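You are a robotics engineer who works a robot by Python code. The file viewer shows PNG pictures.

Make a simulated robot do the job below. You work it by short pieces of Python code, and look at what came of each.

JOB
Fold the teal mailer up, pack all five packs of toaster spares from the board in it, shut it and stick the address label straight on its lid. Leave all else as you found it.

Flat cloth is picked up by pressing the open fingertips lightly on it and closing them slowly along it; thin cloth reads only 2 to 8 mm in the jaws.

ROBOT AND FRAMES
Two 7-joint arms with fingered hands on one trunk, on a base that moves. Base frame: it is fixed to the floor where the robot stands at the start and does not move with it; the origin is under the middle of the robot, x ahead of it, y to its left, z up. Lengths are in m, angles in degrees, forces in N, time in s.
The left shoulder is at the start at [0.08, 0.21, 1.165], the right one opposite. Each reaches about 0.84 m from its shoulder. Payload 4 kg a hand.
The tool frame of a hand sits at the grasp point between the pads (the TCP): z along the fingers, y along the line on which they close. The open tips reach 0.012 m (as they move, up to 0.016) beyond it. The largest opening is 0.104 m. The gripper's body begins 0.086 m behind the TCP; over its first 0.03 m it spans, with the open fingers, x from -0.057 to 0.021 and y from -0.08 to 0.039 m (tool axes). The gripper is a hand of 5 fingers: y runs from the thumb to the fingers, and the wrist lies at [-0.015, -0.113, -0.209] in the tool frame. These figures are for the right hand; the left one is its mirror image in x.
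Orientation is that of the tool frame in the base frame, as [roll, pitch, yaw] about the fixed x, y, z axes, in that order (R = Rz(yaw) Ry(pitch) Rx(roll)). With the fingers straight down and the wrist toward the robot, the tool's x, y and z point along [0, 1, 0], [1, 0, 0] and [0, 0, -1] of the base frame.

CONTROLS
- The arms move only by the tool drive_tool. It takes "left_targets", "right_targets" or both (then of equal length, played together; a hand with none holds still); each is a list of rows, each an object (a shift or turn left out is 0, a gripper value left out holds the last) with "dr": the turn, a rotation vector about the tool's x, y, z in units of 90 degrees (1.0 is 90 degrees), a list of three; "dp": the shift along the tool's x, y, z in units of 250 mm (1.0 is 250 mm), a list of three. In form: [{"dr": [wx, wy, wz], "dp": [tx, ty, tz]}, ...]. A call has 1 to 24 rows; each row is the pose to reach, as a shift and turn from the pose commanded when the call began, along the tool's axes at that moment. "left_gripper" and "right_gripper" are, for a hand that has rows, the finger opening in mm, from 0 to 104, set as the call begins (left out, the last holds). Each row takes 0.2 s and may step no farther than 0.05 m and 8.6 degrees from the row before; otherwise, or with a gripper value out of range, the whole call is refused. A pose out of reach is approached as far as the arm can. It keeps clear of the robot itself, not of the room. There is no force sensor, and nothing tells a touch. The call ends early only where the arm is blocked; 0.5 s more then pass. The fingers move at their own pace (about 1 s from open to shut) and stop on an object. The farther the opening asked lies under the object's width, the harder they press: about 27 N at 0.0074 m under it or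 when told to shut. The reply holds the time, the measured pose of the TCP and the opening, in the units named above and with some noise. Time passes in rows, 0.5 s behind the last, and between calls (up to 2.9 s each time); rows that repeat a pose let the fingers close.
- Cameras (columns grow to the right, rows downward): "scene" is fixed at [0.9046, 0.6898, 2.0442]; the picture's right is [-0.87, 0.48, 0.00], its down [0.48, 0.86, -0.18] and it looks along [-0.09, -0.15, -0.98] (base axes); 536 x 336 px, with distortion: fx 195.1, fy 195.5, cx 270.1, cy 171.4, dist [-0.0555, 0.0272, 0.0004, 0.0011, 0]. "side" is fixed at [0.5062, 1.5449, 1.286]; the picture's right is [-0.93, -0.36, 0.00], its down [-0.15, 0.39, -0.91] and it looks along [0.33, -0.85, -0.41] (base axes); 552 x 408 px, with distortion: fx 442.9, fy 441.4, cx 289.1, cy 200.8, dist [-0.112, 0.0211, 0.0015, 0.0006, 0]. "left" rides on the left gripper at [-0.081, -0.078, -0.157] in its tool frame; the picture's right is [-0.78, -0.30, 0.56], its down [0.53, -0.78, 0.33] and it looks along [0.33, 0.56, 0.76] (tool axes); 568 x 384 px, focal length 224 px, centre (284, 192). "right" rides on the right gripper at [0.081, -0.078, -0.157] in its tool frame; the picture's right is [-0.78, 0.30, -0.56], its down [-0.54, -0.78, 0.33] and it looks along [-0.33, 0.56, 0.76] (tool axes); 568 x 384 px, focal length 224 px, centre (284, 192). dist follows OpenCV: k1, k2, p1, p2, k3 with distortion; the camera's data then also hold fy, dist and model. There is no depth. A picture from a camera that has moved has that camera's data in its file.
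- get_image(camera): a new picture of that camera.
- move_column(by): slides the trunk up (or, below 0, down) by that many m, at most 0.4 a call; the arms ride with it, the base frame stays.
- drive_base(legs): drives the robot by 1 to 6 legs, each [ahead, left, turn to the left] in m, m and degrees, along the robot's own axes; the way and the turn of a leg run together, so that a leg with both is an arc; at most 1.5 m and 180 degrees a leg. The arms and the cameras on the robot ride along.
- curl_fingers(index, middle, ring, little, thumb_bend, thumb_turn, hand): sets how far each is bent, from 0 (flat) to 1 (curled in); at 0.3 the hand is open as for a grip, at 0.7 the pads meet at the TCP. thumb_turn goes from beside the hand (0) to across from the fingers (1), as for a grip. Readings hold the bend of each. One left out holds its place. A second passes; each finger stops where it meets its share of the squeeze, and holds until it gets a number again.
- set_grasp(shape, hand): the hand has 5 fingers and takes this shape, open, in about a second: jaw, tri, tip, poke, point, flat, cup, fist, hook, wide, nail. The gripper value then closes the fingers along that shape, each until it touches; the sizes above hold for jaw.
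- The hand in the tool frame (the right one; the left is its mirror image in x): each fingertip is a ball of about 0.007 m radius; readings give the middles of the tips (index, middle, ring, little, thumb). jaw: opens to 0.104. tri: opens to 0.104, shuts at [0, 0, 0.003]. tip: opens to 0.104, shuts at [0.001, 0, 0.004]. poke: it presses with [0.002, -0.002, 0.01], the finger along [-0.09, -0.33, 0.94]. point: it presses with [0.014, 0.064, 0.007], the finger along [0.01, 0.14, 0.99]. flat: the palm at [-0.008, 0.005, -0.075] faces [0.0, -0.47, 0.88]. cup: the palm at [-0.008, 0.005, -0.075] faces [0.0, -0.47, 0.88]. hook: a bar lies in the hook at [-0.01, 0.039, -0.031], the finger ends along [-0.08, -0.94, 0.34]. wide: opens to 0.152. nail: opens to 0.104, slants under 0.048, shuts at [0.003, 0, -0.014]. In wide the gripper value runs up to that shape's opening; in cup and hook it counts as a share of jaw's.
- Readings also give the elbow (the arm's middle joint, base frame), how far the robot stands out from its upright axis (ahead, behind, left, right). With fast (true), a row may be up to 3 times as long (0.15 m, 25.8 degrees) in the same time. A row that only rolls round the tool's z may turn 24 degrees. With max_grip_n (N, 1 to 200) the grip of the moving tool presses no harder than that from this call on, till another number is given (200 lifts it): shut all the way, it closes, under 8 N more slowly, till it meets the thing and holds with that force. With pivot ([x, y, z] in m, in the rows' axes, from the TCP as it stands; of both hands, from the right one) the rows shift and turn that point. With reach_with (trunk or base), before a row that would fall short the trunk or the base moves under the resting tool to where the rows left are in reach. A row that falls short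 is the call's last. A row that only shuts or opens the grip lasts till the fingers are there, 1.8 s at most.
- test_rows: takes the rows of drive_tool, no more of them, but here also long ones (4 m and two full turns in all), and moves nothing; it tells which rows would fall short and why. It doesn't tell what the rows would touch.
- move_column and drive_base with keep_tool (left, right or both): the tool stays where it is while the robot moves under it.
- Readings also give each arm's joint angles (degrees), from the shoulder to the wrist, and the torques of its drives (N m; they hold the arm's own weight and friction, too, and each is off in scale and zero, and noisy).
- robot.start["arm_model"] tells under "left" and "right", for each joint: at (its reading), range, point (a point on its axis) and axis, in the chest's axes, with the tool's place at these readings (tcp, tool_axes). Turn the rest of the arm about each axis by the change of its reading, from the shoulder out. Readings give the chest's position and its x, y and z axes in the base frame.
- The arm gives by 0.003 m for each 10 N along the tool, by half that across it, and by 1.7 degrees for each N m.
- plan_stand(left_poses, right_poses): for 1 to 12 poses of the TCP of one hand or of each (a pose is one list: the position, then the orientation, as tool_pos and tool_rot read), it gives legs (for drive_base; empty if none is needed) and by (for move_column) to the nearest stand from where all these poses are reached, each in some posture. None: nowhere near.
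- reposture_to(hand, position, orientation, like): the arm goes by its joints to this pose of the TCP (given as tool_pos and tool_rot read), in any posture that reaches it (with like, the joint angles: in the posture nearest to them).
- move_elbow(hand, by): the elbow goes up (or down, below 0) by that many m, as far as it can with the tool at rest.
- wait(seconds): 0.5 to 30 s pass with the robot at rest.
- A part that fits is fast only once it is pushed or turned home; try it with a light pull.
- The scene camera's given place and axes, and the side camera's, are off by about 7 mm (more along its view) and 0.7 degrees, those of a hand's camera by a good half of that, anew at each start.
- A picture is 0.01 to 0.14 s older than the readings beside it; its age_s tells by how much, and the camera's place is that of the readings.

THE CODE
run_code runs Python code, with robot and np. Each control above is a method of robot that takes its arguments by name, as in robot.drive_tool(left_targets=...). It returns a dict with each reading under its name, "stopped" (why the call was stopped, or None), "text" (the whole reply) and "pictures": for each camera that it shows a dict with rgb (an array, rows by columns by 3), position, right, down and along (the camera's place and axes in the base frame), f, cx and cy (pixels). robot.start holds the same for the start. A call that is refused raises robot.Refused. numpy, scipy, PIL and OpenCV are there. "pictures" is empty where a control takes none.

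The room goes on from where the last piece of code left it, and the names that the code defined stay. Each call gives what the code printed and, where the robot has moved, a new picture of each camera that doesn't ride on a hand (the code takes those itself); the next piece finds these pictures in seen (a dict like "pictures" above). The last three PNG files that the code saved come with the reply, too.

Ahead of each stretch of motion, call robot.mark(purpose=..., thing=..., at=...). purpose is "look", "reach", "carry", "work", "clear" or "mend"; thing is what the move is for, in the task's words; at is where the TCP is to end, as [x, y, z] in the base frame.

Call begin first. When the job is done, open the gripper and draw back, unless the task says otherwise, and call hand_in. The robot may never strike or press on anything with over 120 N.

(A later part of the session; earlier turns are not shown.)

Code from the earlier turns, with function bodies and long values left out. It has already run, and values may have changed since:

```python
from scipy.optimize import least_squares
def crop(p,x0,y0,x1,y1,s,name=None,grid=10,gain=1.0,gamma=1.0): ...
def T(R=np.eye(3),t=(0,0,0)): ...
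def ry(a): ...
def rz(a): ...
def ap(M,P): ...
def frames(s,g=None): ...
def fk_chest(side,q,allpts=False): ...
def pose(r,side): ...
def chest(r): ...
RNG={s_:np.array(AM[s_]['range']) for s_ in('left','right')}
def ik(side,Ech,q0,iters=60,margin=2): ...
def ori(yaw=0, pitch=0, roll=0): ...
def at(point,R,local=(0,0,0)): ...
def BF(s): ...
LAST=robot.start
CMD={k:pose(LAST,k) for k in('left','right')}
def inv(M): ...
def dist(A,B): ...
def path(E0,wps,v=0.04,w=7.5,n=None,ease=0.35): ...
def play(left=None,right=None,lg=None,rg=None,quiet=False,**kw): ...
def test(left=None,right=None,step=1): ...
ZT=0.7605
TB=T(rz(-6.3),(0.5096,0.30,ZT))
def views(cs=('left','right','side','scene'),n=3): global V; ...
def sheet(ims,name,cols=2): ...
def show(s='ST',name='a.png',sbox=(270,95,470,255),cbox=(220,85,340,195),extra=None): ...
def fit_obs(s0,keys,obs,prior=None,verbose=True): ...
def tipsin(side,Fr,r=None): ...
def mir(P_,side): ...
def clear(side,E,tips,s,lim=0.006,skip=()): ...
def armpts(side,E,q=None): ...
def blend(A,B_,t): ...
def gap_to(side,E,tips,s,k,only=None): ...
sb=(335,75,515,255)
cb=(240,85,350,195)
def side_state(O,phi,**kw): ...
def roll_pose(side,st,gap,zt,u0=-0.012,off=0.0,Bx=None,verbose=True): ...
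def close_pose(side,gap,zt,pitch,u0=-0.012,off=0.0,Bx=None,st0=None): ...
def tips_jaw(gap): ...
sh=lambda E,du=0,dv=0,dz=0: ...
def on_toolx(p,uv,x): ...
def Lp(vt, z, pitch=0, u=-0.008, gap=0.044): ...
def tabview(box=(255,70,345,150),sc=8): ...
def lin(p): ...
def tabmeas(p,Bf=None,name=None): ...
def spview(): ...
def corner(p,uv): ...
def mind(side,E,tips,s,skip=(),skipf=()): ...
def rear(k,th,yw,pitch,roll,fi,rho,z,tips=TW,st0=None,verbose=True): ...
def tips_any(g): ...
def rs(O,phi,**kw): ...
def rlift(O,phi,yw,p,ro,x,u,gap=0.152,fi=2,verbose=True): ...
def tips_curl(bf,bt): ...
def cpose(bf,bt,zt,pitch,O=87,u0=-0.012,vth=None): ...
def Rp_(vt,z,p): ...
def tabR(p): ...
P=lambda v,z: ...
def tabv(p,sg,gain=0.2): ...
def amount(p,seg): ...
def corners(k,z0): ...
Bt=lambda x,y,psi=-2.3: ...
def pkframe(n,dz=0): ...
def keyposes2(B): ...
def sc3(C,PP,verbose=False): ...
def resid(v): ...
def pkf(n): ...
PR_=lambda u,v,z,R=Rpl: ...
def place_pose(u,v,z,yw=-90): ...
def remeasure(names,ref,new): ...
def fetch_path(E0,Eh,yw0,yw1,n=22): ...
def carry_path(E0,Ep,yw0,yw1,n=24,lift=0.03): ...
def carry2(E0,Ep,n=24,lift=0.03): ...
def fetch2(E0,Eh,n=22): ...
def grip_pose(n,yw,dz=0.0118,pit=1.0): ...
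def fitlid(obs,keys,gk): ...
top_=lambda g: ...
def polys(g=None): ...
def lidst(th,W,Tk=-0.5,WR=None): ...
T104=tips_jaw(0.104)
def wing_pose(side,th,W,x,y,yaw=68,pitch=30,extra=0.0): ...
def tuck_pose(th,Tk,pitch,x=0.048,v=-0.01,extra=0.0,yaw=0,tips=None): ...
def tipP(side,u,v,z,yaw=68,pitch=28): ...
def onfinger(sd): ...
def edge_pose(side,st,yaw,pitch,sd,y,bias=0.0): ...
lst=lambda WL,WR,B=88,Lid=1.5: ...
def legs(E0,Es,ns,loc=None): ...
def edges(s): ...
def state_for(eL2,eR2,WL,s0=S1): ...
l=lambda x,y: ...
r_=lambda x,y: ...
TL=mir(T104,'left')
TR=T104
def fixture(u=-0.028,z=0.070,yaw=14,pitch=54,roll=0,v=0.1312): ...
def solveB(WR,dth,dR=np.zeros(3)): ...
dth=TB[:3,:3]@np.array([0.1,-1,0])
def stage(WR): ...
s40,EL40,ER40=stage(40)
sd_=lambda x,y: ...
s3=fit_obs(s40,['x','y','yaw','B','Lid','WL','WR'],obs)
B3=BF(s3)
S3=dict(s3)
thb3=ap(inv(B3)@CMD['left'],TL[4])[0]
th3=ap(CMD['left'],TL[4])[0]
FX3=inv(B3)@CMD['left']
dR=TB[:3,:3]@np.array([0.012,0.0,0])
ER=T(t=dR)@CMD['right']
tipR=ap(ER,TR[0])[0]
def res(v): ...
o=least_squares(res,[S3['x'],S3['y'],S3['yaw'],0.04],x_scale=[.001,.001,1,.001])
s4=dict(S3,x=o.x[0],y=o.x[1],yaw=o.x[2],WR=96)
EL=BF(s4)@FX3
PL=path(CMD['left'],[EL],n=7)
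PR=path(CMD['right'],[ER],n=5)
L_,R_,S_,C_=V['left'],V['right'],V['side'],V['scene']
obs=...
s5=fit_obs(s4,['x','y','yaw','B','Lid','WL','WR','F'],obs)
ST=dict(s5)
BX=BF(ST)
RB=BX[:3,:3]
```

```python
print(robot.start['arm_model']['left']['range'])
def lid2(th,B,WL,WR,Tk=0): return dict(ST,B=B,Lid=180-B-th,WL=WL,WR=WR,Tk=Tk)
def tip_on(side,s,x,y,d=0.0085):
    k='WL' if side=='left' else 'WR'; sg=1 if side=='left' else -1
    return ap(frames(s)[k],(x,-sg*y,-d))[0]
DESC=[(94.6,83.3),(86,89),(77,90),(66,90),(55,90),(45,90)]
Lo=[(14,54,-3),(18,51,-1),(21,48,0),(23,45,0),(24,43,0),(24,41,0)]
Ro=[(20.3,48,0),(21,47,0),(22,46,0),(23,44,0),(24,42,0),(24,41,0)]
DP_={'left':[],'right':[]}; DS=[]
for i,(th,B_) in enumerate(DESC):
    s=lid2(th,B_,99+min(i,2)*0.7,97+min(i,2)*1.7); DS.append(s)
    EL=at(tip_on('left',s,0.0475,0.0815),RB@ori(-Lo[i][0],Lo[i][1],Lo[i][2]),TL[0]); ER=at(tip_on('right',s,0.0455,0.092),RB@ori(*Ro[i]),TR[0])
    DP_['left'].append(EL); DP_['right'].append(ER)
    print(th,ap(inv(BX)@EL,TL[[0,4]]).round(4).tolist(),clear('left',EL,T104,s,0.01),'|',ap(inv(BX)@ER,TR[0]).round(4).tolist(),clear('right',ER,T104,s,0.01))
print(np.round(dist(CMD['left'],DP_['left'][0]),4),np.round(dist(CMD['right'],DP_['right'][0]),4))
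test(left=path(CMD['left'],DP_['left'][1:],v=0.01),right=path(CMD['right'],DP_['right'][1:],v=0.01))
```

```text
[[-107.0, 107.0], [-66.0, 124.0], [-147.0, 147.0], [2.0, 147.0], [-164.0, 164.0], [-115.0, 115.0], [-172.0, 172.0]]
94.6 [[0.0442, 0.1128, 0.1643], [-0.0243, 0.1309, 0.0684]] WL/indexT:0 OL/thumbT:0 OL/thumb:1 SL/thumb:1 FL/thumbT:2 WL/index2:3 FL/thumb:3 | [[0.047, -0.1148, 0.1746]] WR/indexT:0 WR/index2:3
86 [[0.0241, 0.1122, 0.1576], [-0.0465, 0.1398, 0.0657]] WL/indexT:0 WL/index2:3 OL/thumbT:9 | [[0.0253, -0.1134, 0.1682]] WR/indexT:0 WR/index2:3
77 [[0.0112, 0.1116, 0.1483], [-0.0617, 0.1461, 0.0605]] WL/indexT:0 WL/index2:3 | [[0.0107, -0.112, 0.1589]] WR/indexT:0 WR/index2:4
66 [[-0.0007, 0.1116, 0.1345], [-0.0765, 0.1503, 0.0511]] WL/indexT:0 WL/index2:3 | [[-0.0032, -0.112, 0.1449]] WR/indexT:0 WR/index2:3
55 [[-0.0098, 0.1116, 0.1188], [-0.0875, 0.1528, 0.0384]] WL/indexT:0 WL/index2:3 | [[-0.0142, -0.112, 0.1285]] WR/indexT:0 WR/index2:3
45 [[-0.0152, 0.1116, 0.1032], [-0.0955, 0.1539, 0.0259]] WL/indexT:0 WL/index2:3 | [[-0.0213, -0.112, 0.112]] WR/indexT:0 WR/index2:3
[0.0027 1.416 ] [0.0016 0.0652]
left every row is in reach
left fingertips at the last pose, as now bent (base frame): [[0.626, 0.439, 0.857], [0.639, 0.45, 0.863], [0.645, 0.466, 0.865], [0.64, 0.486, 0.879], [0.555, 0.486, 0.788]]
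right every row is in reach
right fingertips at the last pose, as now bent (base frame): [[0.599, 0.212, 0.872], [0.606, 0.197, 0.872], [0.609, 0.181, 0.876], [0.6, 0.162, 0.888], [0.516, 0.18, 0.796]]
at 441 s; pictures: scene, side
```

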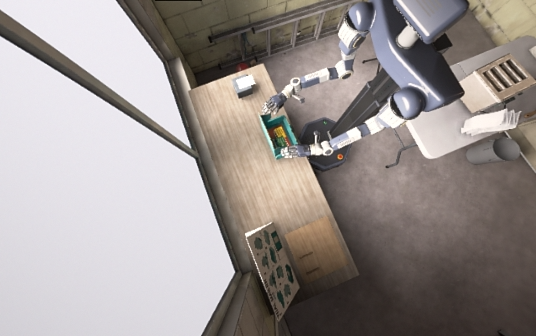

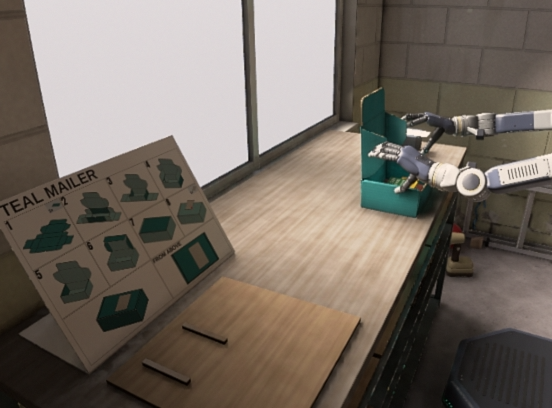

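```python
robot.mark(purpose='work',thing='teal mailer (lid)',at=DP_['right'][-1][:3,3].round(3).tolist())
r=play(left=path(CMD['left'],[DP_['left'][1]],n=4),right=path(CMD['right'],[DP_['right'][1]],n=4))
views(); show(DS[1],'a.png',sb,cb)
for side in('left','right'): print(side,tipsin(side,BX)[[0,4]].round(4).tolist(),LAST[side+'_bend'])
sheet([crop(V['left'],200,0,568,384,2.4,None,20,gain=2.0),crop(V['right'],0,0,338,384,2.4,None,20,gain=1.8)],'b.png')
sheet([crop(V['side'],340,75,480,240,5.5,None,10),crop(V['scene'],255,95,320,175,11,None,10)],'c.png')
```

```text
reply: ["left joints allow a turn about the tool's z of: [170.0, -10.0]", "right joints allow a turn about the tool's z of: [40.0, -140.0]"]
left pos [-0.0132  0.1294  0.1138] lag mm [-1.3  0.   0.2] deg 0.2 gap 0.1039 q [21, -20, -16, 86, 130, -29, -139] tq [-1.18, 1.2, -0.59, 6.16, 0.34, -1.28, -0.06]
right pos [-0.0121 -0.136   0.1277] lag mm [ 0.  -1.9  0.6] deg 0.4 gap 0.1045 q [-9, -15, 15, 89, 110, -31, -112] tq [-1.11, 3.13, -0.27, 8.06, 0.42, -1.29, 0.2]
t 442.4 stopped None
left [[0.0217, 0.1133, 0.1563], [-0.0469, 0.1398, 0.0667]] [0.31, 0.3, 0.3, 0.3, 0.34, 0.97]
right [[0.0241, -0.1138, 0.1702], [-0.0493, -0.1508, 0.0821]] [0.29, 0.3, 0.3, 0.3, 0.3, 0.97]
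at 442 s; pictures: scene, side, a.png, b.png, c.png
```

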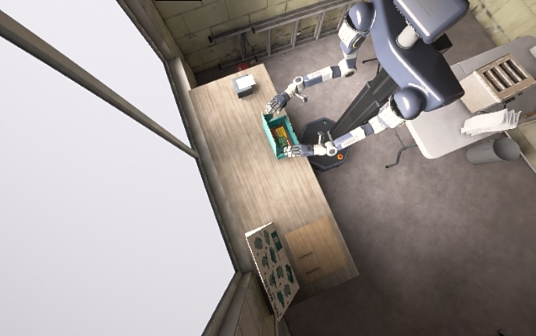

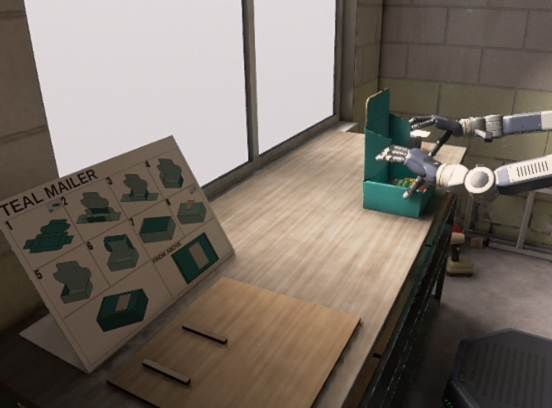

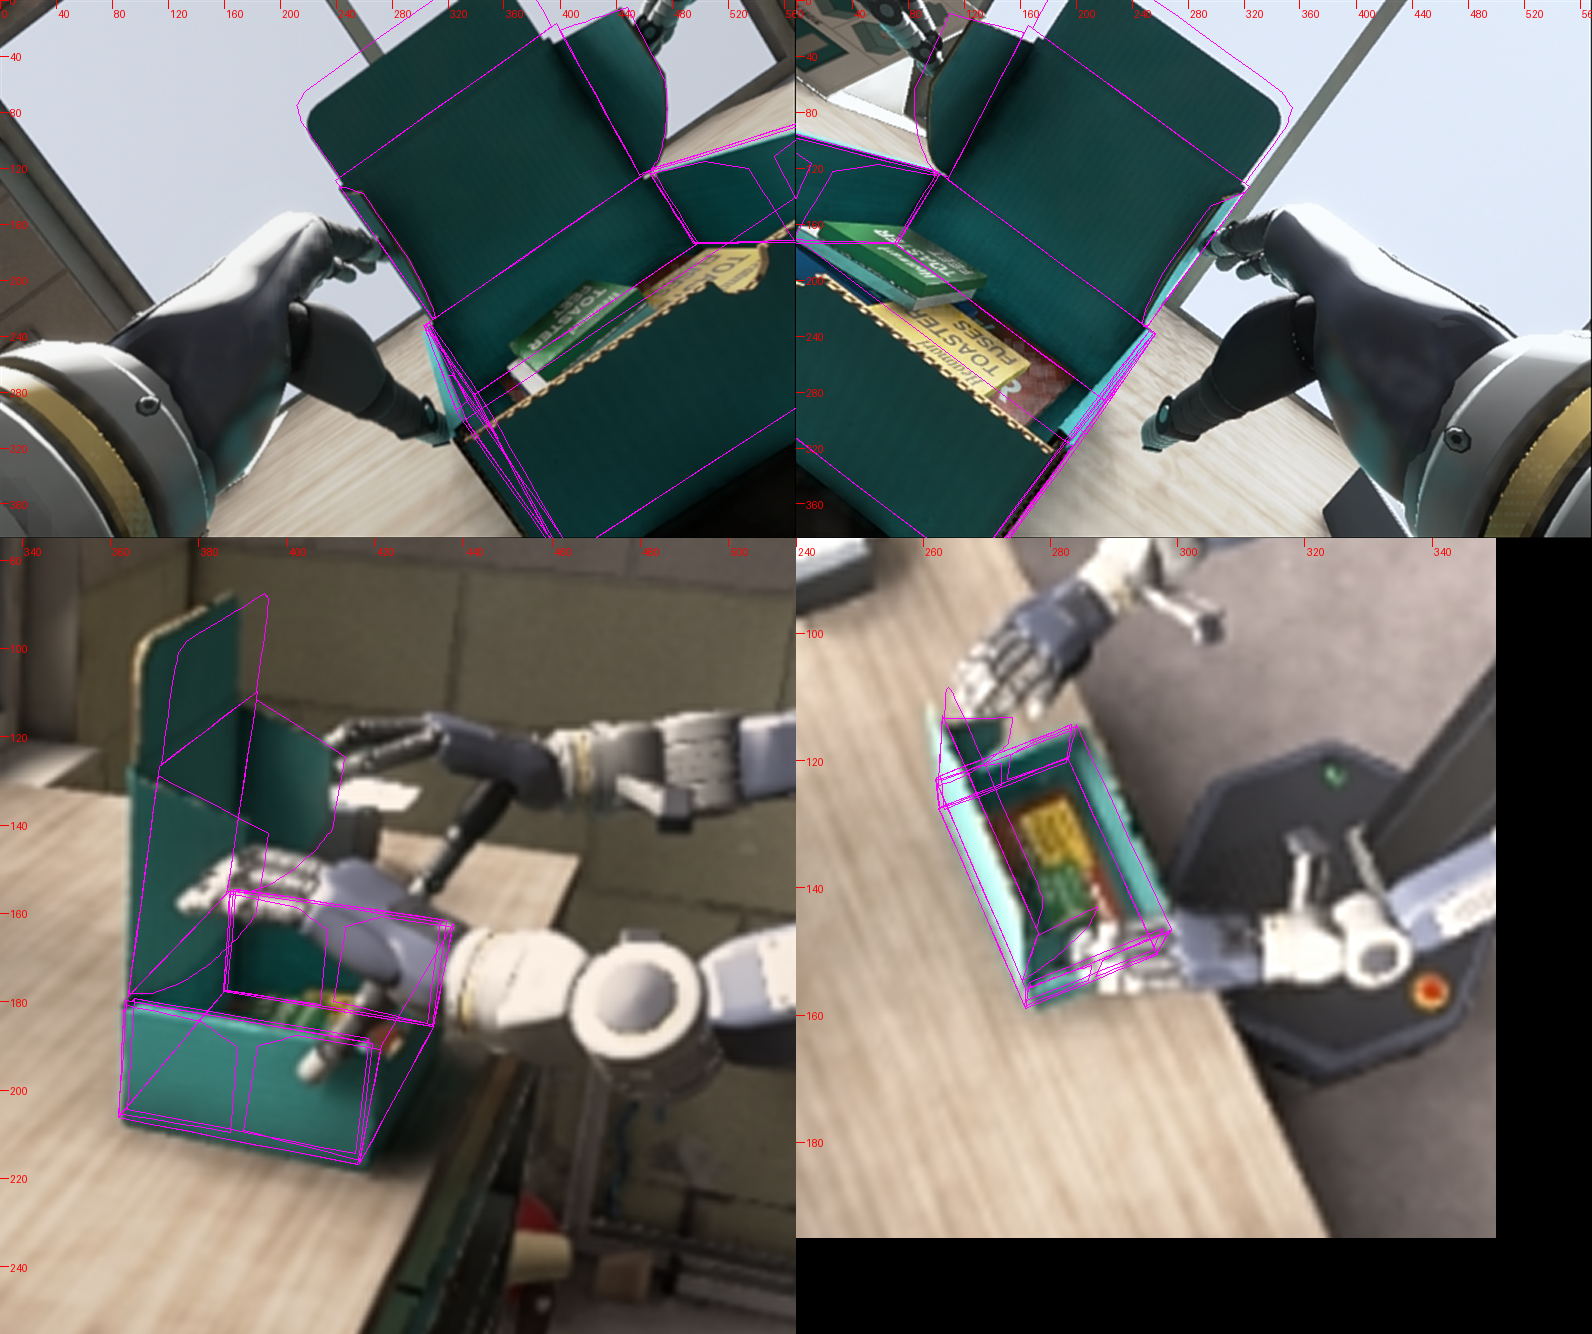

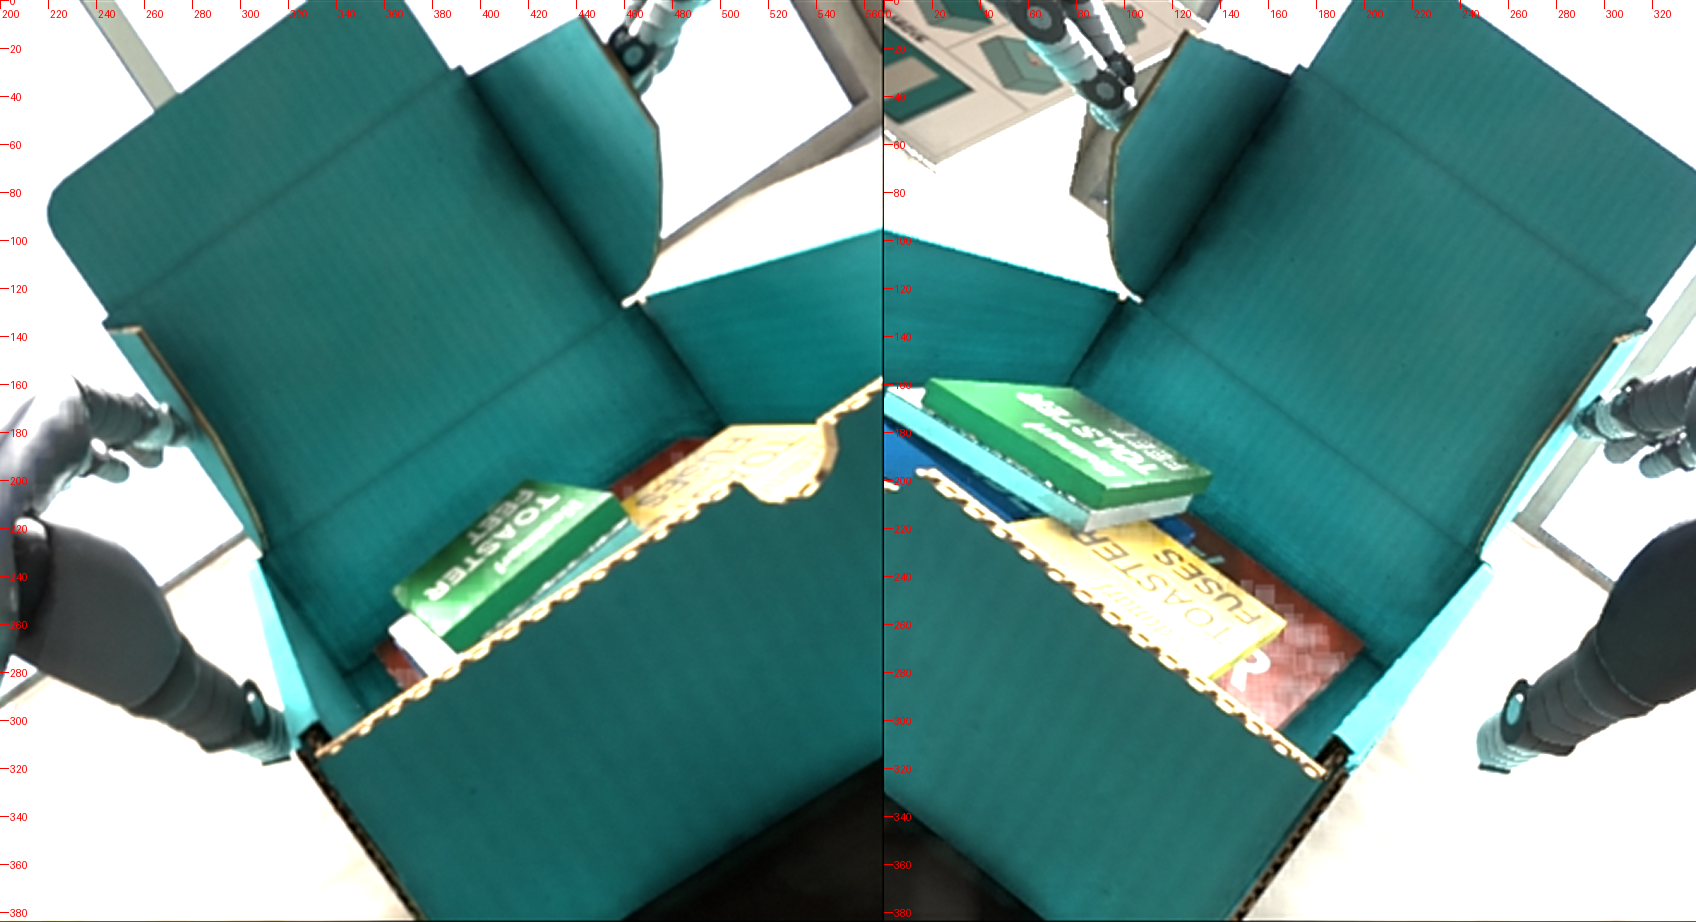

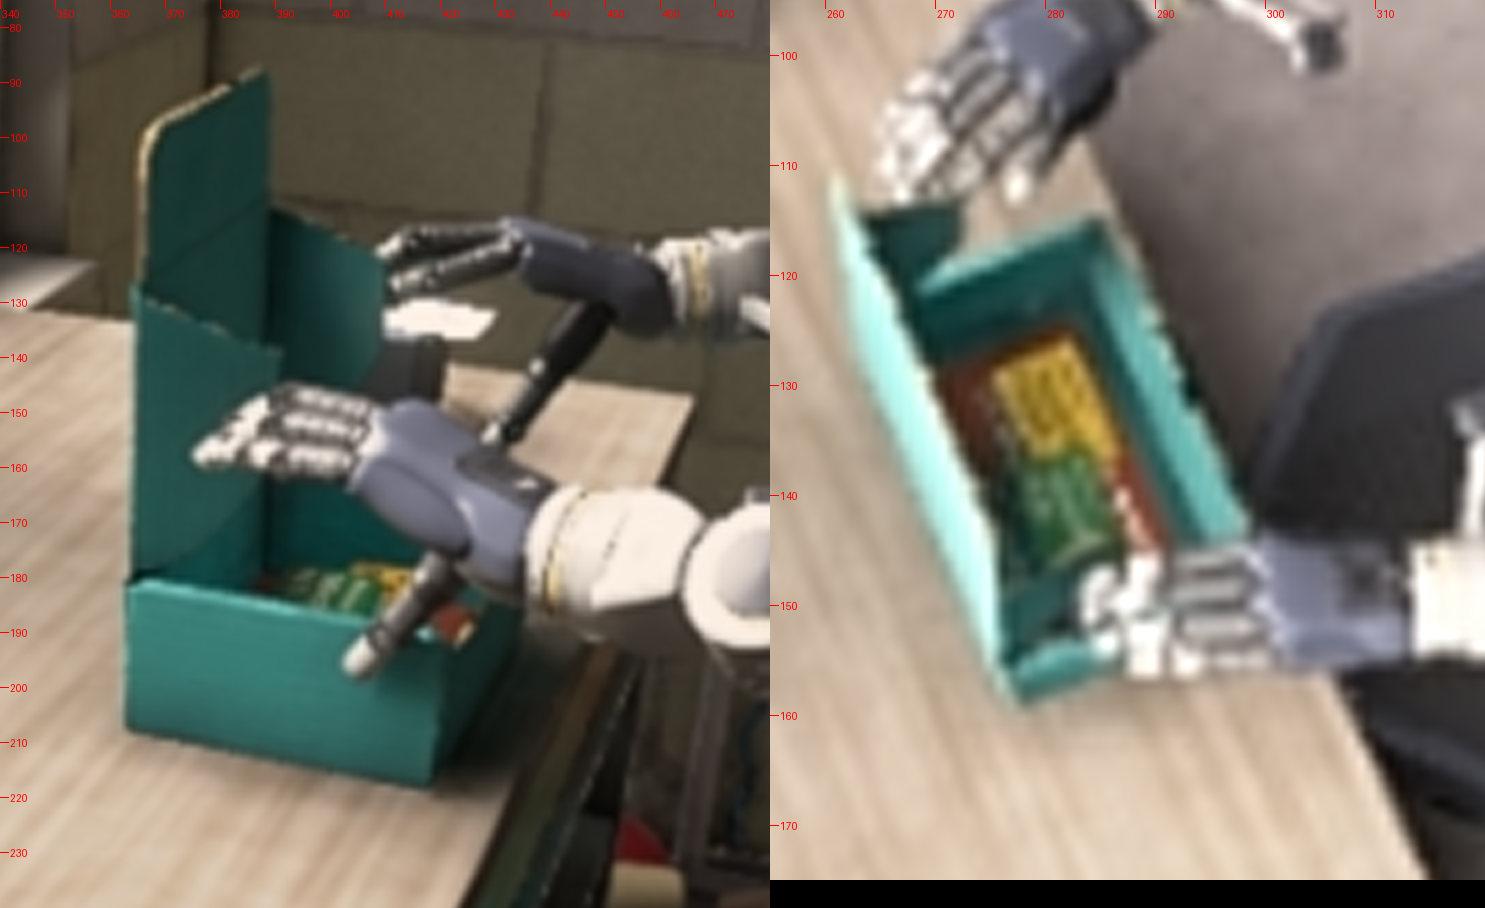

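```python
L_,R_,S_,C_=V['left'],V['right'],V['side'],V['scene']
obs=[(L_,'WL',(0.069,-0.118),l(139,329)),(L_,'Lid',(0,0.112),l(263,555)),(L_,'Lid',(0,-0.112),l(623,304)),(L_,'Lid',(0.149,-0.112),l(461,66)),(L_,'WR',(0.069,0.066),l(657,130)),(L_,'WR',(0.069,0.118),l(588,14)),(L_,'Lid',(0.149,0.112),l(102,324)),
(R_,'WR',(0.069,0.118),r_(1614,341)),(R_,'Lid',(0,-0.112),r_(1481,557)),(R_,'Lid',(0,0.112),r_(1141,301)),(R_,'Lid',(0.149,-0.112),r_(1652,322)),(R_,'Lid',(0.149,0.112),r_(1299,66)),(R_,'WL',(0.069,-0.066),r_(1115,140)),(R_,'WL',(0.069,-0.118),r_(1187,32)),
(S_,'base',(-0.0765,0.123),sd_(430,787)),(S_,'base',(0.0765,0.123),sd_(125,731)),(S_,'Lid',(0.149,0.112),sd_(131,286)),(S_,'WL',(0.069,-0.118),sd_(283,349)),(S_,'WR',(0.069,0.118),sd_(385,265)),
(L_,'F',((0.079,-0.12),(0.079,0.12)),l(600,578)),(R_,'F',((0.079,-0.12),(0.079,0.12)),r_(1100,603)),(L_,'F',(0.079,-0.12),l(317,753)),(R_,'F',(0.079,0.12),r_(1325,774)),(L_,'F',((0,-0.12),(0,0.12)),l(750,838)),(R_,'F',((0,-0.12),(0,0.12)),r_(980,855))]
s6=fit_obs(ST,['x','y','yaw','B','Lid','WL','WR','F'],obs)
B6=BF(s6); print(ap(inv(TB),B6[:3,3]).round(3),'shift',ap(inv(BX),B6[:3,3]).round(4))
for side in('left','right'):
    k='WL' if side=='left' else 'WR'; print('on wing',ap(inv(frames(s6)[k])@BX,tipsin(side,BX)[0]).round(4))
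```

```text
x 0.6264(0.002) y 0.3263(0.0006) yaw -6.338(0.2) B 83.95(1) Lid 3.96(2) WL 102.1(0.8) WR 93.32(1) F 85.66(2) | res [-1.  -2.4 -1.7 -1.7 -2.7  0.8 -2.6 -0.6 -3.8 -1.6 -6.3 -0.4 -2.  -2.3
  0.5  2.  -0.   0.9 -0.4  1.7  0.9  0.5 -0.7 -1.2 -0.4  2.7 -0.5  0.3
  0.2 -0.   0.8 -0.7  1.1 -0.8 -0.3  0.2 -0.  -1.7  4.9 -2.3 -1.3 -2.
 -0.   4.9  1.7 -2.7]
[[0.113 0.039 0.   ]] shift [[-0.0072  0.0029  0.    ]]
on wing [[ 0.0582 -0.075  -0.0112]]
on wing [[ 0.0558  0.0889 -0.0079]]
at 442 s; pictures: none, as the robot has not moved
```

```python
ST=dict(s6); BX=BF(ST); RB=BX[:3,:3]
print(LAST['left_joint angles'],LAST['right_joint angles'],LAST['left_elbow'] if 'left_elbow' in LAST else [k for k in LAST])
```

```text
[21.4, -19.8, -15.8, 85.6, 129.6, -28.7, -139.1] [-9.4, -15.0, 15.4, 88.6, 110.1, -30.9, -111.7] [0.1418, 0.584, 1.0182]
at 442 s; pictures: none, as the robot has not moved
```

```python
def pinR(side,yaw,down,roll):
    sg=1 if side=='left' else -1
    return ori(-sg*yaw,90-down)@rz(-sg*roll)
print(pinR('left',0,0,90).round(2),pinR('right',0,0,90).round(2))
for side in('left','right'):
    TT=mir(T104,side); tip=ap(CMD[side],TT[0])[0]
    for yaw,down in((15,50),(0,50),(25,45)):
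        q=LAST[side+'_joint angles']; print(side,yaw,down)
        for roll in(0,15,30,45,60,75,90):
            f=roll/90; E=at(tip,RB@pinR(side,19+(yaw-19)*f,41+(down-41)*f,roll),TT[0]); q,e,pts=armpts(side,E,q)
            if roll in(30,60,90): print('  ',roll,q.round().astype(int).tolist(),'e %.4f'%e,'elbow',ap(inv(BX),pts[3])[0].round(2),'wrist',ap(inv(BX),pts[5])[0].round(2))
```

```text
[[-0.  0.  1.]
 [ 0.  1.  0.]
 [-1.  0. -0.]] [[ 0.  0.  1.]
 [ 0. -1.  0.]
 [ 1.  0. -0.]]
left 15 50
   30 [52, -34, -42, 91, 148, -13, -152] e 0.0000 elbow [-0.52  0.11  0.29] wrist [-0.24  0.12  0.19]
   60 [81, -62, -49, 91, 151, -14, -163] e 0.0000 elbow [-0.46 -0.03  0.41] wrist [-0.22  0.04  0.24]
   90 [96, -64, -51, 79, 162, -15, -170] e 0.0917 elbow [-0.39 -0.04  0.41] wrist [-0.16  0.03  0.23]
left 0 50
   30 [61, -40, -46, 89, 150, -17, -160] e 0.0000 elbow [-0.51  0.07  0.31] wrist [-0.24  0.1   0.19]
   60 [86, -64, -48, 83, 159, -25, -170] e 0.0182 elbow [-0.44 -0.04  0.41] wrist [-0.21  0.01  0.23]
   90 [105, -64, -44, 52, 162, -55, -170] e 0.1124 elbow [-0.35 -0.04  0.42] wrist [-0.16 -0.07  0.18]
left 25 45
   30 [44, -30, -38, 90, 149, -14, -147] e 0.0000 elbow [-0.52  0.14  0.28] wrist [-0.24  0.14  0.18]
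   60 [70, -51, -50, 93, 154, -8, -153] e 0.0000 elbow [-0.5   0.02  0.35] wrist [-0.23  0.07  0.23]
   90 [84, -64, -52, 95, 162, 0, -155] e 0.0309 elbow [-0.45 -0.03  0.41] wrist [-0.2   0.05  0.27]
right 15 50
   30 [31, -24, -30, 94, 149, -6, -141] e 0.0000 elbow [-0.53 -0.12  0.27] wrist [-0.24 -0.13  0.2 ]
   60 [75, -53, -52, 97, 147, -2, -151] e 0.0000 elbow [-0.48  0.05  0.36] wrist [-0.22 -0.05  0.25]
   90 [95, -64, -55, 93, 162, 4, -170] e 0.0729 elbow [-0.39  0.09  0.41] wrist [-0.16 -0.04  0.27]
right 0 50
   30 [47, -30, -40, 93, 154, -9, -153] e 0.0001 elbow [-0.53 -0.07  0.28] wrist [-0.24 -0.11  0.2 ]
   60 [86, -64, -50, 90, 157, -15, -170] e 0.0020 elbow [-0.44  0.09  0.41] wrist [-0.2  -0.    0.25]
   90 [105, -64, -48, 63, 162, -39, -170] e 0.1094 elbow [-0.34  0.08  0.41] wrist [-0.14  0.05  0.2 ]
right 25 45
   30 [20, -21, -21, 93, 148, -9, -135] e 0.0000 elbow [-0.53 -0.14  0.26] wrist [-0.24 -0.15  0.19]
   60 [61, -39, -50, 98, 153, 3, -142] e 0.0000 elbow [-0.51 -0.01  0.31] wrist [-0.23 -0.08  0.24]
   90 [85, -64, -58, 100, 124, 11, -120] e 0.0001 elbow [-0.44  0.09  0.41] wrist [-0.19 -0.03  0.3 ]
at 442 s; pictures: none, as the robot has not moved
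```

```python
for side in('left','right'):
    q=np.array(LAST[side+'_joint angles']); E,pts,axs=fk_chest(side,q,True); C=chest(LAST)
    print(side); print((RB.T@C[:3,:3]@axs.T).T.round(2)); print(ap(inv(BX)@C,pts).round(3))
    print(robot.start[side+'_joint angles'])
rng_=np.random.default_rng(0)
def allik(side,E,n=60):
    C=chest(LAST); out=[]
    for i in range(n):
        q0=rng_.uniform(RNG[side][:,0],RNG[side][:,1])*0.7; q0[3]=90
        q,e,pts=ik(side,inv(C)@E,q0,80)
        if e<1e-3: out.append((min((q-RNG[side][:,0]).min(),(RNG[side][:,1]-q).min()),q,ap(inv(BX)@C,pts[3])[0]))
    return sorted(out,key=lambda x:-x[0])
for side in('left','right'):
    TT=mir(T104,side); tip=ap(CMD[side],TT[0])[0]
    for roll in(0,80):
        E=at(tip,RB@pinR(side,19,45,roll),TT[0]); print(side,roll)
        for m,q,el in allik(side,E)[:40:5]: print('   %.0f'%m,q.round().astype(int).tolist(),el.round(2))
```

```text
left
[[-0.   -0.    1.  ]
 [ 0.33 -0.94 -0.  ]
 [ 0.32  0.11  0.94]
 [ 0.07 -0.99  0.09]
 [-0.92 -0.03  0.4 ]
 [ 0.25  0.72  0.65]
 [-0.95  0.3   0.03]]
[[-0.395  0.235  0.604]
 [-0.395  0.235  0.534]
 [-0.424  0.226  0.45 ]
 [-0.51   0.201  0.259]
 [-0.414  0.207  0.239]
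 [-0.227  0.213  0.158]
 [-0.16   0.192  0.156]]
[14.5, 49.5, 0.3, 98.0, 9.2, -111.1, -8.6]
right
[[ 0.    0.   -1.  ]
 [ 0.13 -0.99 -0.  ]
 [-0.26 -0.03 -0.97]
 [-0.13 -0.99  0.07]
 [ 0.95 -0.15 -0.27]
 [-0.22  0.31 -0.92]
 [ 0.93  0.36 -0.1 ]]
[[-0.411 -0.184  0.604]
 [-0.411 -0.184  0.534]
 [-0.434 -0.187  0.447]
 [-0.507 -0.191  0.249]
 [-0.41  -0.204  0.242]
 [-0.216 -0.234  0.187]
 [-0.151 -0.209  0.18 ]]
[-32.8, 26.6, 11.8, 126.2, -19.3, -115.1, 6.4]
left 0
   47 [-7, -19, 2, 91, -52, 15, 50] [-0.51  0.25  0.26]
   47 [13, -19, -10, 91, -68, 21, 60] [-0.51  0.22  0.26]
   45 [-36, -21, 20, 91, -2, 10, 9] [-0.5   0.31  0.26]
   44 [-42, -22, 23, 91, 14, 11, -5] [-0.49  0.32  0.26]
   40 [-62, -26, 33, 91, 55, 16, -38] [-0.47  0.36  0.27]
   38 [62, -28, -35, 91, -94, 42, 67] [-0.48  0.11  0.28]
   29 [-62, -26, 32, 91, -126, -16, 143] [-0.47  0.36  0.27]
   6 [78, 43, -141, 91, 96, 43, -52] [-0.35  0.45  0.33]
left 80
   44 [63, -21, -90, 90, -75, -58, 123] [-0.46  0.15  0.25]
   38 [-47, 4, 1, 90, 121, 77, -49] [-0.4   0.24  0.23]
   38 [-33, 4, -14, 90, -58, -77, 132] [-0.39  0.24  0.23]
   37 [-18, 4, -31, 90, 123, 78, -48] [-0.39  0.24  0.23]
   35 [-2, 5, -47, 90, -55, -80, 133] [-0.38  0.25  0.23]
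   33 [14, 8, -67, 90, 128, 82, -45] [-0.37  0.26  0.24]
   15 [73, -51, -67, 90, -108, -28, 124] [-0.49  0.02  0.35]
   11 [76, -55, -64, 90, 63, 23, -51] [-0.48 -0.    0.37]
right 0
   51 [10, -15, 0, 91, 98, -31, -104] [-0.51 -0.16  0.25]
   50 [37, -16, -19, 91, 90, -38, -103] [-0.5  -0.12  0.25]
   48 [-27, -18, 25, 91, -66, 21, 69] [-0.51 -0.22  0.25]
   46 [-39, -20, 32, 91, -55, 17, 62] [-0.51 -0.25  0.26]
   41 [-57, -25, 40, 91, -21, 12, 36] [-0.5  -0.29  0.27]
   37 [-68, -29, 44, 91, 20, 12, 1] [-0.49 -0.32  0.28]
   28 [-79, -35, 45, 91, 53, 16, -25] [-0.47 -0.36  0.3 ]
   11 [-92, 30, 136, 91, -109, 61, 72] [-0.42 -0.02  0.28]
right 80
   50 [34, -4, -70, 97, -58, -65, 121] [-0.45 -0.18  0.24]
   47 [-28, -1, -11, 97, -56, -68, 123] [-0.43 -0.2   0.23]
   46 [-53, -1, 13, 97, -55, -69, 123] [-0.43 -0.2   0.23]
   37 [62, -29, -74, 97, 107, 42, -72] [-0.5  -0.06  0.27]
   20 [72, -46, -66, 97, -84, -24, 101] [-0.49  0.02  0.33]
   12 [-95, 65, 127, 97, 35, 2, -37] [-0.44  0.09  0.42]
   9 [6, 76, -136, 97, 21, -95, -163] [-0.12 -0.24  0.48]
   6 [5, 76, -136, 97, -158, 94, 17] [-0.12 -0.24  0.48]
at 442 s; pictures: none, as the robot has not moved
```

```python
S7=dict(ST,WL=72)
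T60=tips_jaw(0.060)
def wingpt(s,x,y,side='left'): return tip_on(side,s,x,y,0)
Ppin=wingpt(dict(ST,WL=78),0.047,0.103); print(ap(inv(BX),Ppin).round(4))
EP=at(Ppin,RB@pinR('left',14,48,88),(0,0,0.003))
print(clear('left',EP,T60,S7,0.02))
C=chest(LAST); q0=np.array(LAST['left_joint angles'])
sol=allik('left',EP,120); 
sol=sorted(sol,key=lambda x:np.linalg.norm(x[1]-q0))
for m,q,el in sol[:6]: print('   %.0f'%m,q.round().astype(int).tolist(),el.round(2))
# rows
def rollpath(n=14):
    out=[]
    for t in np.arange(1,n+1)/n:
        out.append(blend(CMD['left'],EP,t))
    return out
try: test(left=rollpath())
except Exception as e: print(e)
```

```text
[[0.0426 0.1216 0.1839]]

   7 [91, -59, -72, 94, 85, 30, -78] [-0.42 -0.02  0.39]
   14 [88, -52, -77, 94, 92, 37, -78] [-0.43 -0.    0.35]
   14 [88, -52, -78, 94, 93, 38, -78] [-0.43 -0.    0.35]
   4 [91, -62, -70, 94, 82, 28, -77] [-0.42 -0.03  0.4 ]
   3 [92, -63, -69, 94, 80, 26, -76] [-0.41 -0.04  0.41]
   3 [92, -63, -69, 94, 80, 26, -76] [-0.41 -0.04  0.41]
left left hand would fall short: row 12, 13, 14 (row 12: joint 2, 5, 7 at its end (1 is at the shoulder); short by 0.005 m and 5.0 degrees; another posture of the arm reaches the last pose; with reach_with the robot looks for a place from which the rows are in reach)
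left fingertips at the last pose, as now bent (base frame): [[0.707, 0.497, 0.951], [0.696, 0.5, 0.938], [0.683, 0.506, 0.928], [0.659, 0.513, 0.933], [0.658, 0.387, 0.943]]
at 442 s; pictures: scene, side
```

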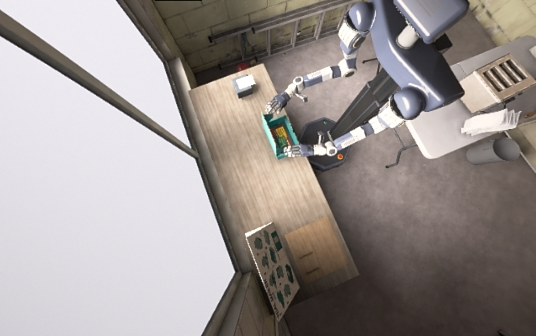

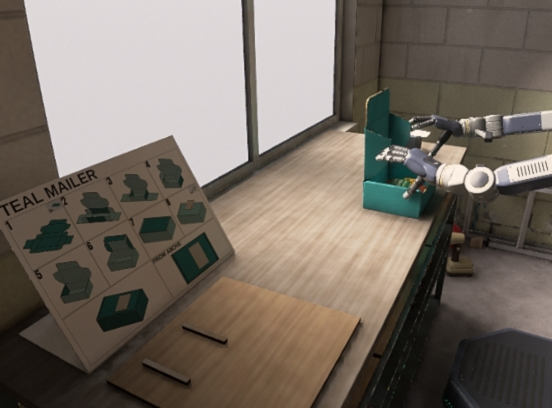

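```python
def track(side,Es,q=None):
    q=LAST[side+'_joint angles'] if q is None else q; out=[]
    for E in Es:
        q,e,pts=armpts(side,E,q); out.append((q.copy(),e,ap(inv(BX),pts[3])[0],ap(inv(BX),pts[5])[0]))
    return out
TL60=mir(T60,'left')
def tipE(u,v,z,yaw,down,roll,tips=TL60): return BX@at((u,v,z),pinR('left',yaw,down,roll),tips[0])
W1=tipE(0.022,0.150,0.185,28,58,5); W2=tipE(0.032,0.162,0.195,30,62,40); 
Pp=path(CMD['left'],[W1,W2,EP],v=0.02,w=7.5)
def desc_pose(th,B_,W,Egrip,s0):
    s=lid2(th,B_,W,100); return frames(s)['WL']@inv(frames(s0)['WL'])@Egrip,s
Ed,sD=desc_pose(48,89,94,EP,dict(ST,WL=78))
Pd=path(EP,[desc_pose(80,88,94,EP,dict(ST,WL=78))[0],Ed],v=0.02,w=7.5)
for (q,e,el,wr) in track('left',Pp+Pd)[::2]: print(q.round().astype(int).tolist(),'%.4f'%e,el.round(2),wr.round(2))
print(len(Pp)); test(left=Pp); test(left=Pp+Pd)
```

```text
[11, -19, -7, 91, 118, -23, -123] 0.0000 [-0.51  0.22  0.26] [-0.22  0.23  0.18]
[-6, -18, 10, 101, 74, -24, -73] 0.0000 [-0.51  0.25  0.25] [-0.21  0.26  0.24]
[-3, -14, 11, 107, 49, -37, -46] 0.0000 [-0.49  0.24  0.25] [-0.19  0.27  0.29]
[2, -15, 0, 111, 23, -34, -14] 0.0000 [-0.49  0.24  0.25] [-0.2   0.24  0.3 ]
[10, -14, -14, 113, -4, -39, 20] 0.0000 [-0.48  0.23  0.25] [-0.19  0.2   0.32]
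[15, -14, -26, 112, -26, -42, 51] 0.0000 [-0.48  0.22  0.25] [-0.2   0.17  0.32]
[18, -10, -37, 109, -43, -51, 78] 0.0001 [-0.47  0.23  0.24] [-0.19  0.14  0.32]
[18, -3, -45, 105, -48, -65, 99] 0.0000 [-0.43  0.24  0.24] [-0.17  0.1   0.32]
[14, 6, -49, 99, -47, -79, 116] 0.0000 [-0.38  0.25  0.23] [-0.16  0.07  0.32]
[8, 14, -49, 94, -42, -89, 128] 0.0000 [-0.34  0.26  0.24] [-0.14  0.05  0.33]
[1, 15, -51, 89, -48, -96, 145] 0.0000 [-0.33  0.25  0.24] [-0.15  0.01  0.3 ]
[-4, 13, -53, 81, -56, -100, 164] 0.0000 [-0.34  0.25  0.24] [-0.18 -0.01  0.26]
[-105, 10, 64, 78, -85, -83, 170] 0.0322 [-0.43  0.2   0.24] [-0.21 -0.01  0.22]
[-105, 10, 63, 76, -87, -85, 170] 0.0875 [-0.41  0.24  0.23] [-0.23 -0.    0.22]
19
left every row is in reach
left fingertips at the last pose, as now bent (base frame): [[0.707, 0.497, 0.951], [0.696, 0.5, 0.938], [0.683, 0.506, 0.928], [0.659, 0.513, 0.933], [0.658, 0.387, 0.943]]
left every row is in reach
left fingertips at the last pose, as now bent (base frame): [[0.616, 0.497, 0.892], [0.617, 0.496, 0.875], [0.613, 0.497, 0.858], [0.592, 0.497, 0.845], [0.606, 0.378, 0.884]]
at 442 s; pictures: scene, side
```

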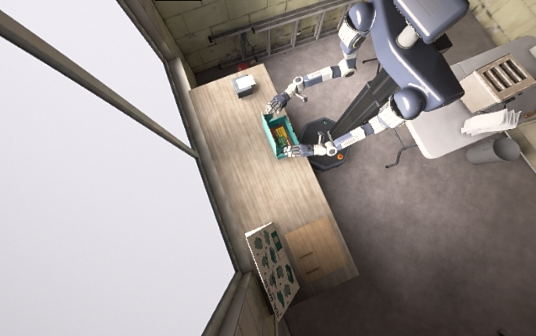

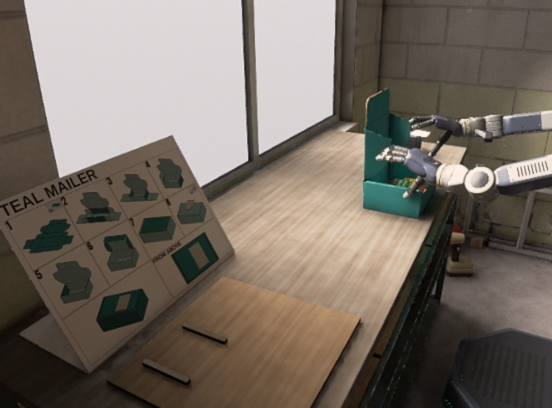

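```python
print(polys()['Tk'][:,:2].round(4).tolist())
GAP=0.118; TG=tips_any(GAP); print(TG.round(4))
def hook_pose(s,x,y,over,vidx,spin,bias=0.0,TG=TG):
    """thumb on the right wing at (x,y); index tip 'over' behind the tuck's top edge at v=vidx; spin about the tip line"""
    Fm=frames(s); Pt=tip_on('right',s,x,y,0.0092)
    Pi=ap(Fm['Tk'],(0.071,vidx,-over))[0]; ydir=(Pi-Pt)/np.linalg.norm(Pi-Pt)
    nrm=-Fm['Lid'][:3,2]; z=nrm-ydir*(nrm@ydir); z/=np.linalg.norm(z); R1=np.c_[np.cross(ydir,z),ydir,z]@ry(spin)
    a=TG[0]-TG[4]; a/=np.linalg.norm(a); b=np.array([0,0,1.])-a*a[2]; b/=np.linalg.norm(b); R0=np.c_[np.cross(a,b),a,b]
    R=R1@R0.T; E=at(Pt,R,TG[4]); up=Fm['Lid'][:3,0]; E=T(t=up*0.03)@E
    for _ in range(60):
        g,nm,c=gap_to('right',E,TG,s,'Tk',('index','middle','ring'))
        if g<1e-4: break
        E=T(t=-up*g)@E
    return T(t=-up*bias)@E,nm,c
def eul(E):
    R=RB.T@E[:3,:3]; z=R[:,2]; return 'heading %.0f down %.0f y %s'%(np.degrees(np.arctan2(z[1],z[0])),np.degrees(-np.arcsin(z[2])),R[:,1].round(2))
sA=dict(ST,WR=98)
for spin in(10,20,30):
  for x in(0.04,0.05):
    E,nm,c=hook_pose(sA,x,0.102,0.013,-0.075,spin)
    print(spin,x,nm,c.round(3),eul(E),'thumb',ap(inv(frames(sA)['WR'])@E,TG[4]).round(4),'tips on Tk',ap(inv(frames(sA)['Tk'])@E,TG[:3]).round(3).tolist(),clear('right',E,TG,sA,0.012))
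```

```text
[[0.0, -0.1076], [0.053, -0.1076], [0.066, -0.1026], [0.071, -0.0896], [0.071, 0.0896], [0.066, 0.1026], [0.053, 0.1076], [0.0, 0.1076]]
[[ 0.0059  0.0654 -0.0002]
 [-0.011   0.0657  0.0006]
 [-0.028   0.0663 -0.0026]
 [-0.0436  0.0617 -0.0214]
 [ 0.0005 -0.0667 -0.0011]]
10 0.04 index2 [ 0.079 -0.077 -0.003] heading 3 down 27 y [0.43 0.26 0.87] thumb [[ 0.04    0.112  -0.0092]] tips on Tk [[0.078, -0.076, -0.012], [0.082, -0.092, -0.015], [0.087, -0.109, -0.015]] WR/thumb:-1 Tk/index2:0 WR/thumbT:0 Tk/indexT:5 Tk/middle2:7 Tk/middleT:10
10 0.05 index2 [ 0.079 -0.078 -0.001] heading 2 down 30 y [0.49 0.24 0.84] thumb [[ 0.05    0.1151 -0.0092]] tips on Tk [[0.078, -0.077, -0.01], [0.081, -0.093, -0.013], [0.086, -0.11, -0.013]] WR/thumb:0 Tk/index2:0 WR/thumbT:0 Tk/indexT:3 Tk/middle2:7 Tk/middleT:8
20 0.04 index2 [ 0.079 -0.078 -0.003] heading 14 down 29 y [0.43 0.26 0.86] thumb [[ 0.04    0.1116 -0.0092]] tips on Tk [[0.077, -0.076, -0.012], [0.08, -0.092, -0.017], [0.084, -0.108, -0.02]] Tk/index2:0 WR/thumbT:0 WR/thumb:1 Tk/indexT:5 Tk/middle2:8 Tk/middleT:11
20 0.05 index2 [ 0.079 -0.079 -0.001] heading 13 down 33 y [0.49 0.24 0.84] thumb [[ 0.05    0.1147 -0.0092]] tips on Tk [[0.077, -0.077, -0.01], [0.079, -0.093, -0.015], [0.083, -0.11, -0.018]] Tk/index2:0 WR/thumbT:0 WR/thumb:1 Tk/indexT:3 Tk/middle2:7 Tk/middleT:9
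30 0.04 index2 [ 0.079 -0.08  -0.004] heading 25 down 31 y [0.44 0.26 0.86] thumb [[ 0.04    0.1112 -0.0092]] tips on Tk [[0.077, -0.076, -0.012], [0.078, -0.091, -0.02], [0.081, -0.107, -0.025]] Tk/index2:0 WR/thumbT:0 WR/thumb:3 Tk/indexT:5 Tk/middle2:9
30 0.05 index2 [ 0.079 -0.08  -0.002] heading 25 down 34 y [0.5  0.24 0.83] thumb [[ 0.05    0.1144 -0.0092]] tips on Tk [[0.077, -0.077, -0.01], [0.077, -0.092, -0.018], [0.08, -0.108, -0.023]] Tk/index2:0 WR/thumbT:0 Tk/indexT:3 WR/thumb:3 Tk/middle2:8 Tk/middleT:10
at 442 s; pictures: none, as the robot has not moved
```

```python
GAP=0.126; TG=tips_any(GAP)
sA=dict(ST,WR=99)
EH,nm,c=hook_pose(sA,0.043,0.102,0.017,-0.070,25,bias=0.004,TG=TG)
print(nm,c.round(3),eul(EH),'thumb',ap(inv(frames(sA)['WR'])@EH,TG[4]).round(4),ap(inv(BX)@EH,TG).round(3).tolist(),clear('right',EH,TG,sA,0.012))
H2=sh(EH,0,-0.002,0.011); H1=sh(EH,-0.004,-0.052,0.018)
H0=sh(blend(CMD['right'],H1,0.35),-0.02,-0.04,0.0)
PH=path(CMD['right'],[H0,H1,H2,EH],v=[0.022,0.03,0.012,0.007])
print(len(PH))
for E in PH: print(ap(inv(BX)@E,TG[[0,4]]).round(3).tolist(),'|',clear('right',E,TG,dict(ST,WR=55),0.006))
def carry(E,s0,s1,k='Lid'): return frames(s1)[k]@inv(frames(s0)[k])@E
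s66=lid2(66,89,100,99); E66=carry(EH,sA,s66); print(eul(E66))
PD=path(EH,[carry(EH,sA,lid2(80,88,100,99)),E66],v=0.015)
for (q,e,el,wr) in track('right',PH+PD)[::3]: print(q.round().astype(int).tolist(),'%.4f'%e,el.round(2),wr.round(2))
test(right=PH+PD)
```

```text
index2 [ 0.079 -0.075 -0.   ] heading 18 down 33 y [0.47 0.28 0.83] thumb [[ 0.043   0.1032 -0.0092]] [[0.11, -0.07, 0.3], [0.117, -0.085, 0.301], [0.121, -0.102, 0.305], [0.109, -0.123, 0.312], [0.045, -0.114, 0.184]] Tk/index2:-4 WR/thumbT:0 WR/thumb:2 Tk/middle2:6 Tk/indexT:8
14
[[0.037, -0.13, 0.189], [-0.049, -0.17, 0.086]] | WR/middle2:-8 WR/middleT:-7
[[0.038, -0.145, 0.201], [-0.046, -0.185, 0.097]] | WR/indexT:-6 WR/index2:-2 WR/middleT:6
[[0.04, -0.155, 0.217], [-0.042, -0.196, 0.111]] | 
[[0.042, -0.157, 0.235], [-0.037, -0.198, 0.127]] | 
[[0.058, -0.151, 0.263], [-0.017, -0.193, 0.153]] | 
[[0.082, -0.139, 0.293], [0.011, -0.182, 0.181]] | 
[[0.102, -0.127, 0.314], [0.035, -0.171, 0.2]] | 
[[0.107, -0.116, 0.317], [0.042, -0.16, 0.202]] | WR/thumbT:4
[[0.109, -0.101, 0.316], [0.044, -0.146, 0.201]] | WR/thumbT:-7 WR/thumb:0
[[0.11, -0.086, 0.315], [0.045, -0.131, 0.199]] | WR/thumbT:1 WR/thumb:5
[[0.11, -0.076, 0.312], [0.045, -0.12, 0.197]] | 
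[[0.11, -0.072, 0.31], [0.045, -0.116, 0.194]] | 
[[0.11, -0.07, 0.305], [0.045, -0.115, 0.189]] | Tk/index2:1
[[0.11, -0.07, 0.3], [0.045, -0.114, 0.184]] | Tk/index2:-4 Tk/middle2:6
heading 15 down 8 y [0.06 0.28 0.96]
[-10, -14, 19, 89, 107, -34, -108] 0.0000 [-0.5  -0.19  0.25] [-0.21 -0.25  0.19]
[-9, -12, 25, 93, 101, -40, -102] 0.0000 [-0.49 -0.19  0.24] [-0.21 -0.28  0.22]
[-13, 0, 25, 95, 89, -36, -91] 0.0000 [-0.43 -0.18  0.23] [-0.14 -0.25  0.28]
[-17, 0, 21, 94, 90, -28, -94] 0.0000 [-0.43 -0.18  0.23] [-0.13 -0.21  0.28]
[-19, 0, 19, 93, 94, -24, -99] 0.0000 [-0.43 -0.18  0.23] [-0.13 -0.19  0.27]
[-18, -6, 16, 91, 127, -28, -133] 0.0000 [-0.46 -0.19  0.24] [-0.16 -0.19  0.23]
[-12, -10, 10, 81, 152, -50, -164] 0.0001 [-0.48 -0.19  0.24] [-0.19 -0.19  0.16]
right every row is in reach
right fingertips at the last pose, as now bent (base frame): [[0.626, 0.255, 1.039], [0.63, 0.238, 1.043], [0.629, 0.223, 1.049], [0.613, 0.204, 1.053], [0.616, 0.216, 0.927]]
at 442 s; pictures: scene, side
```

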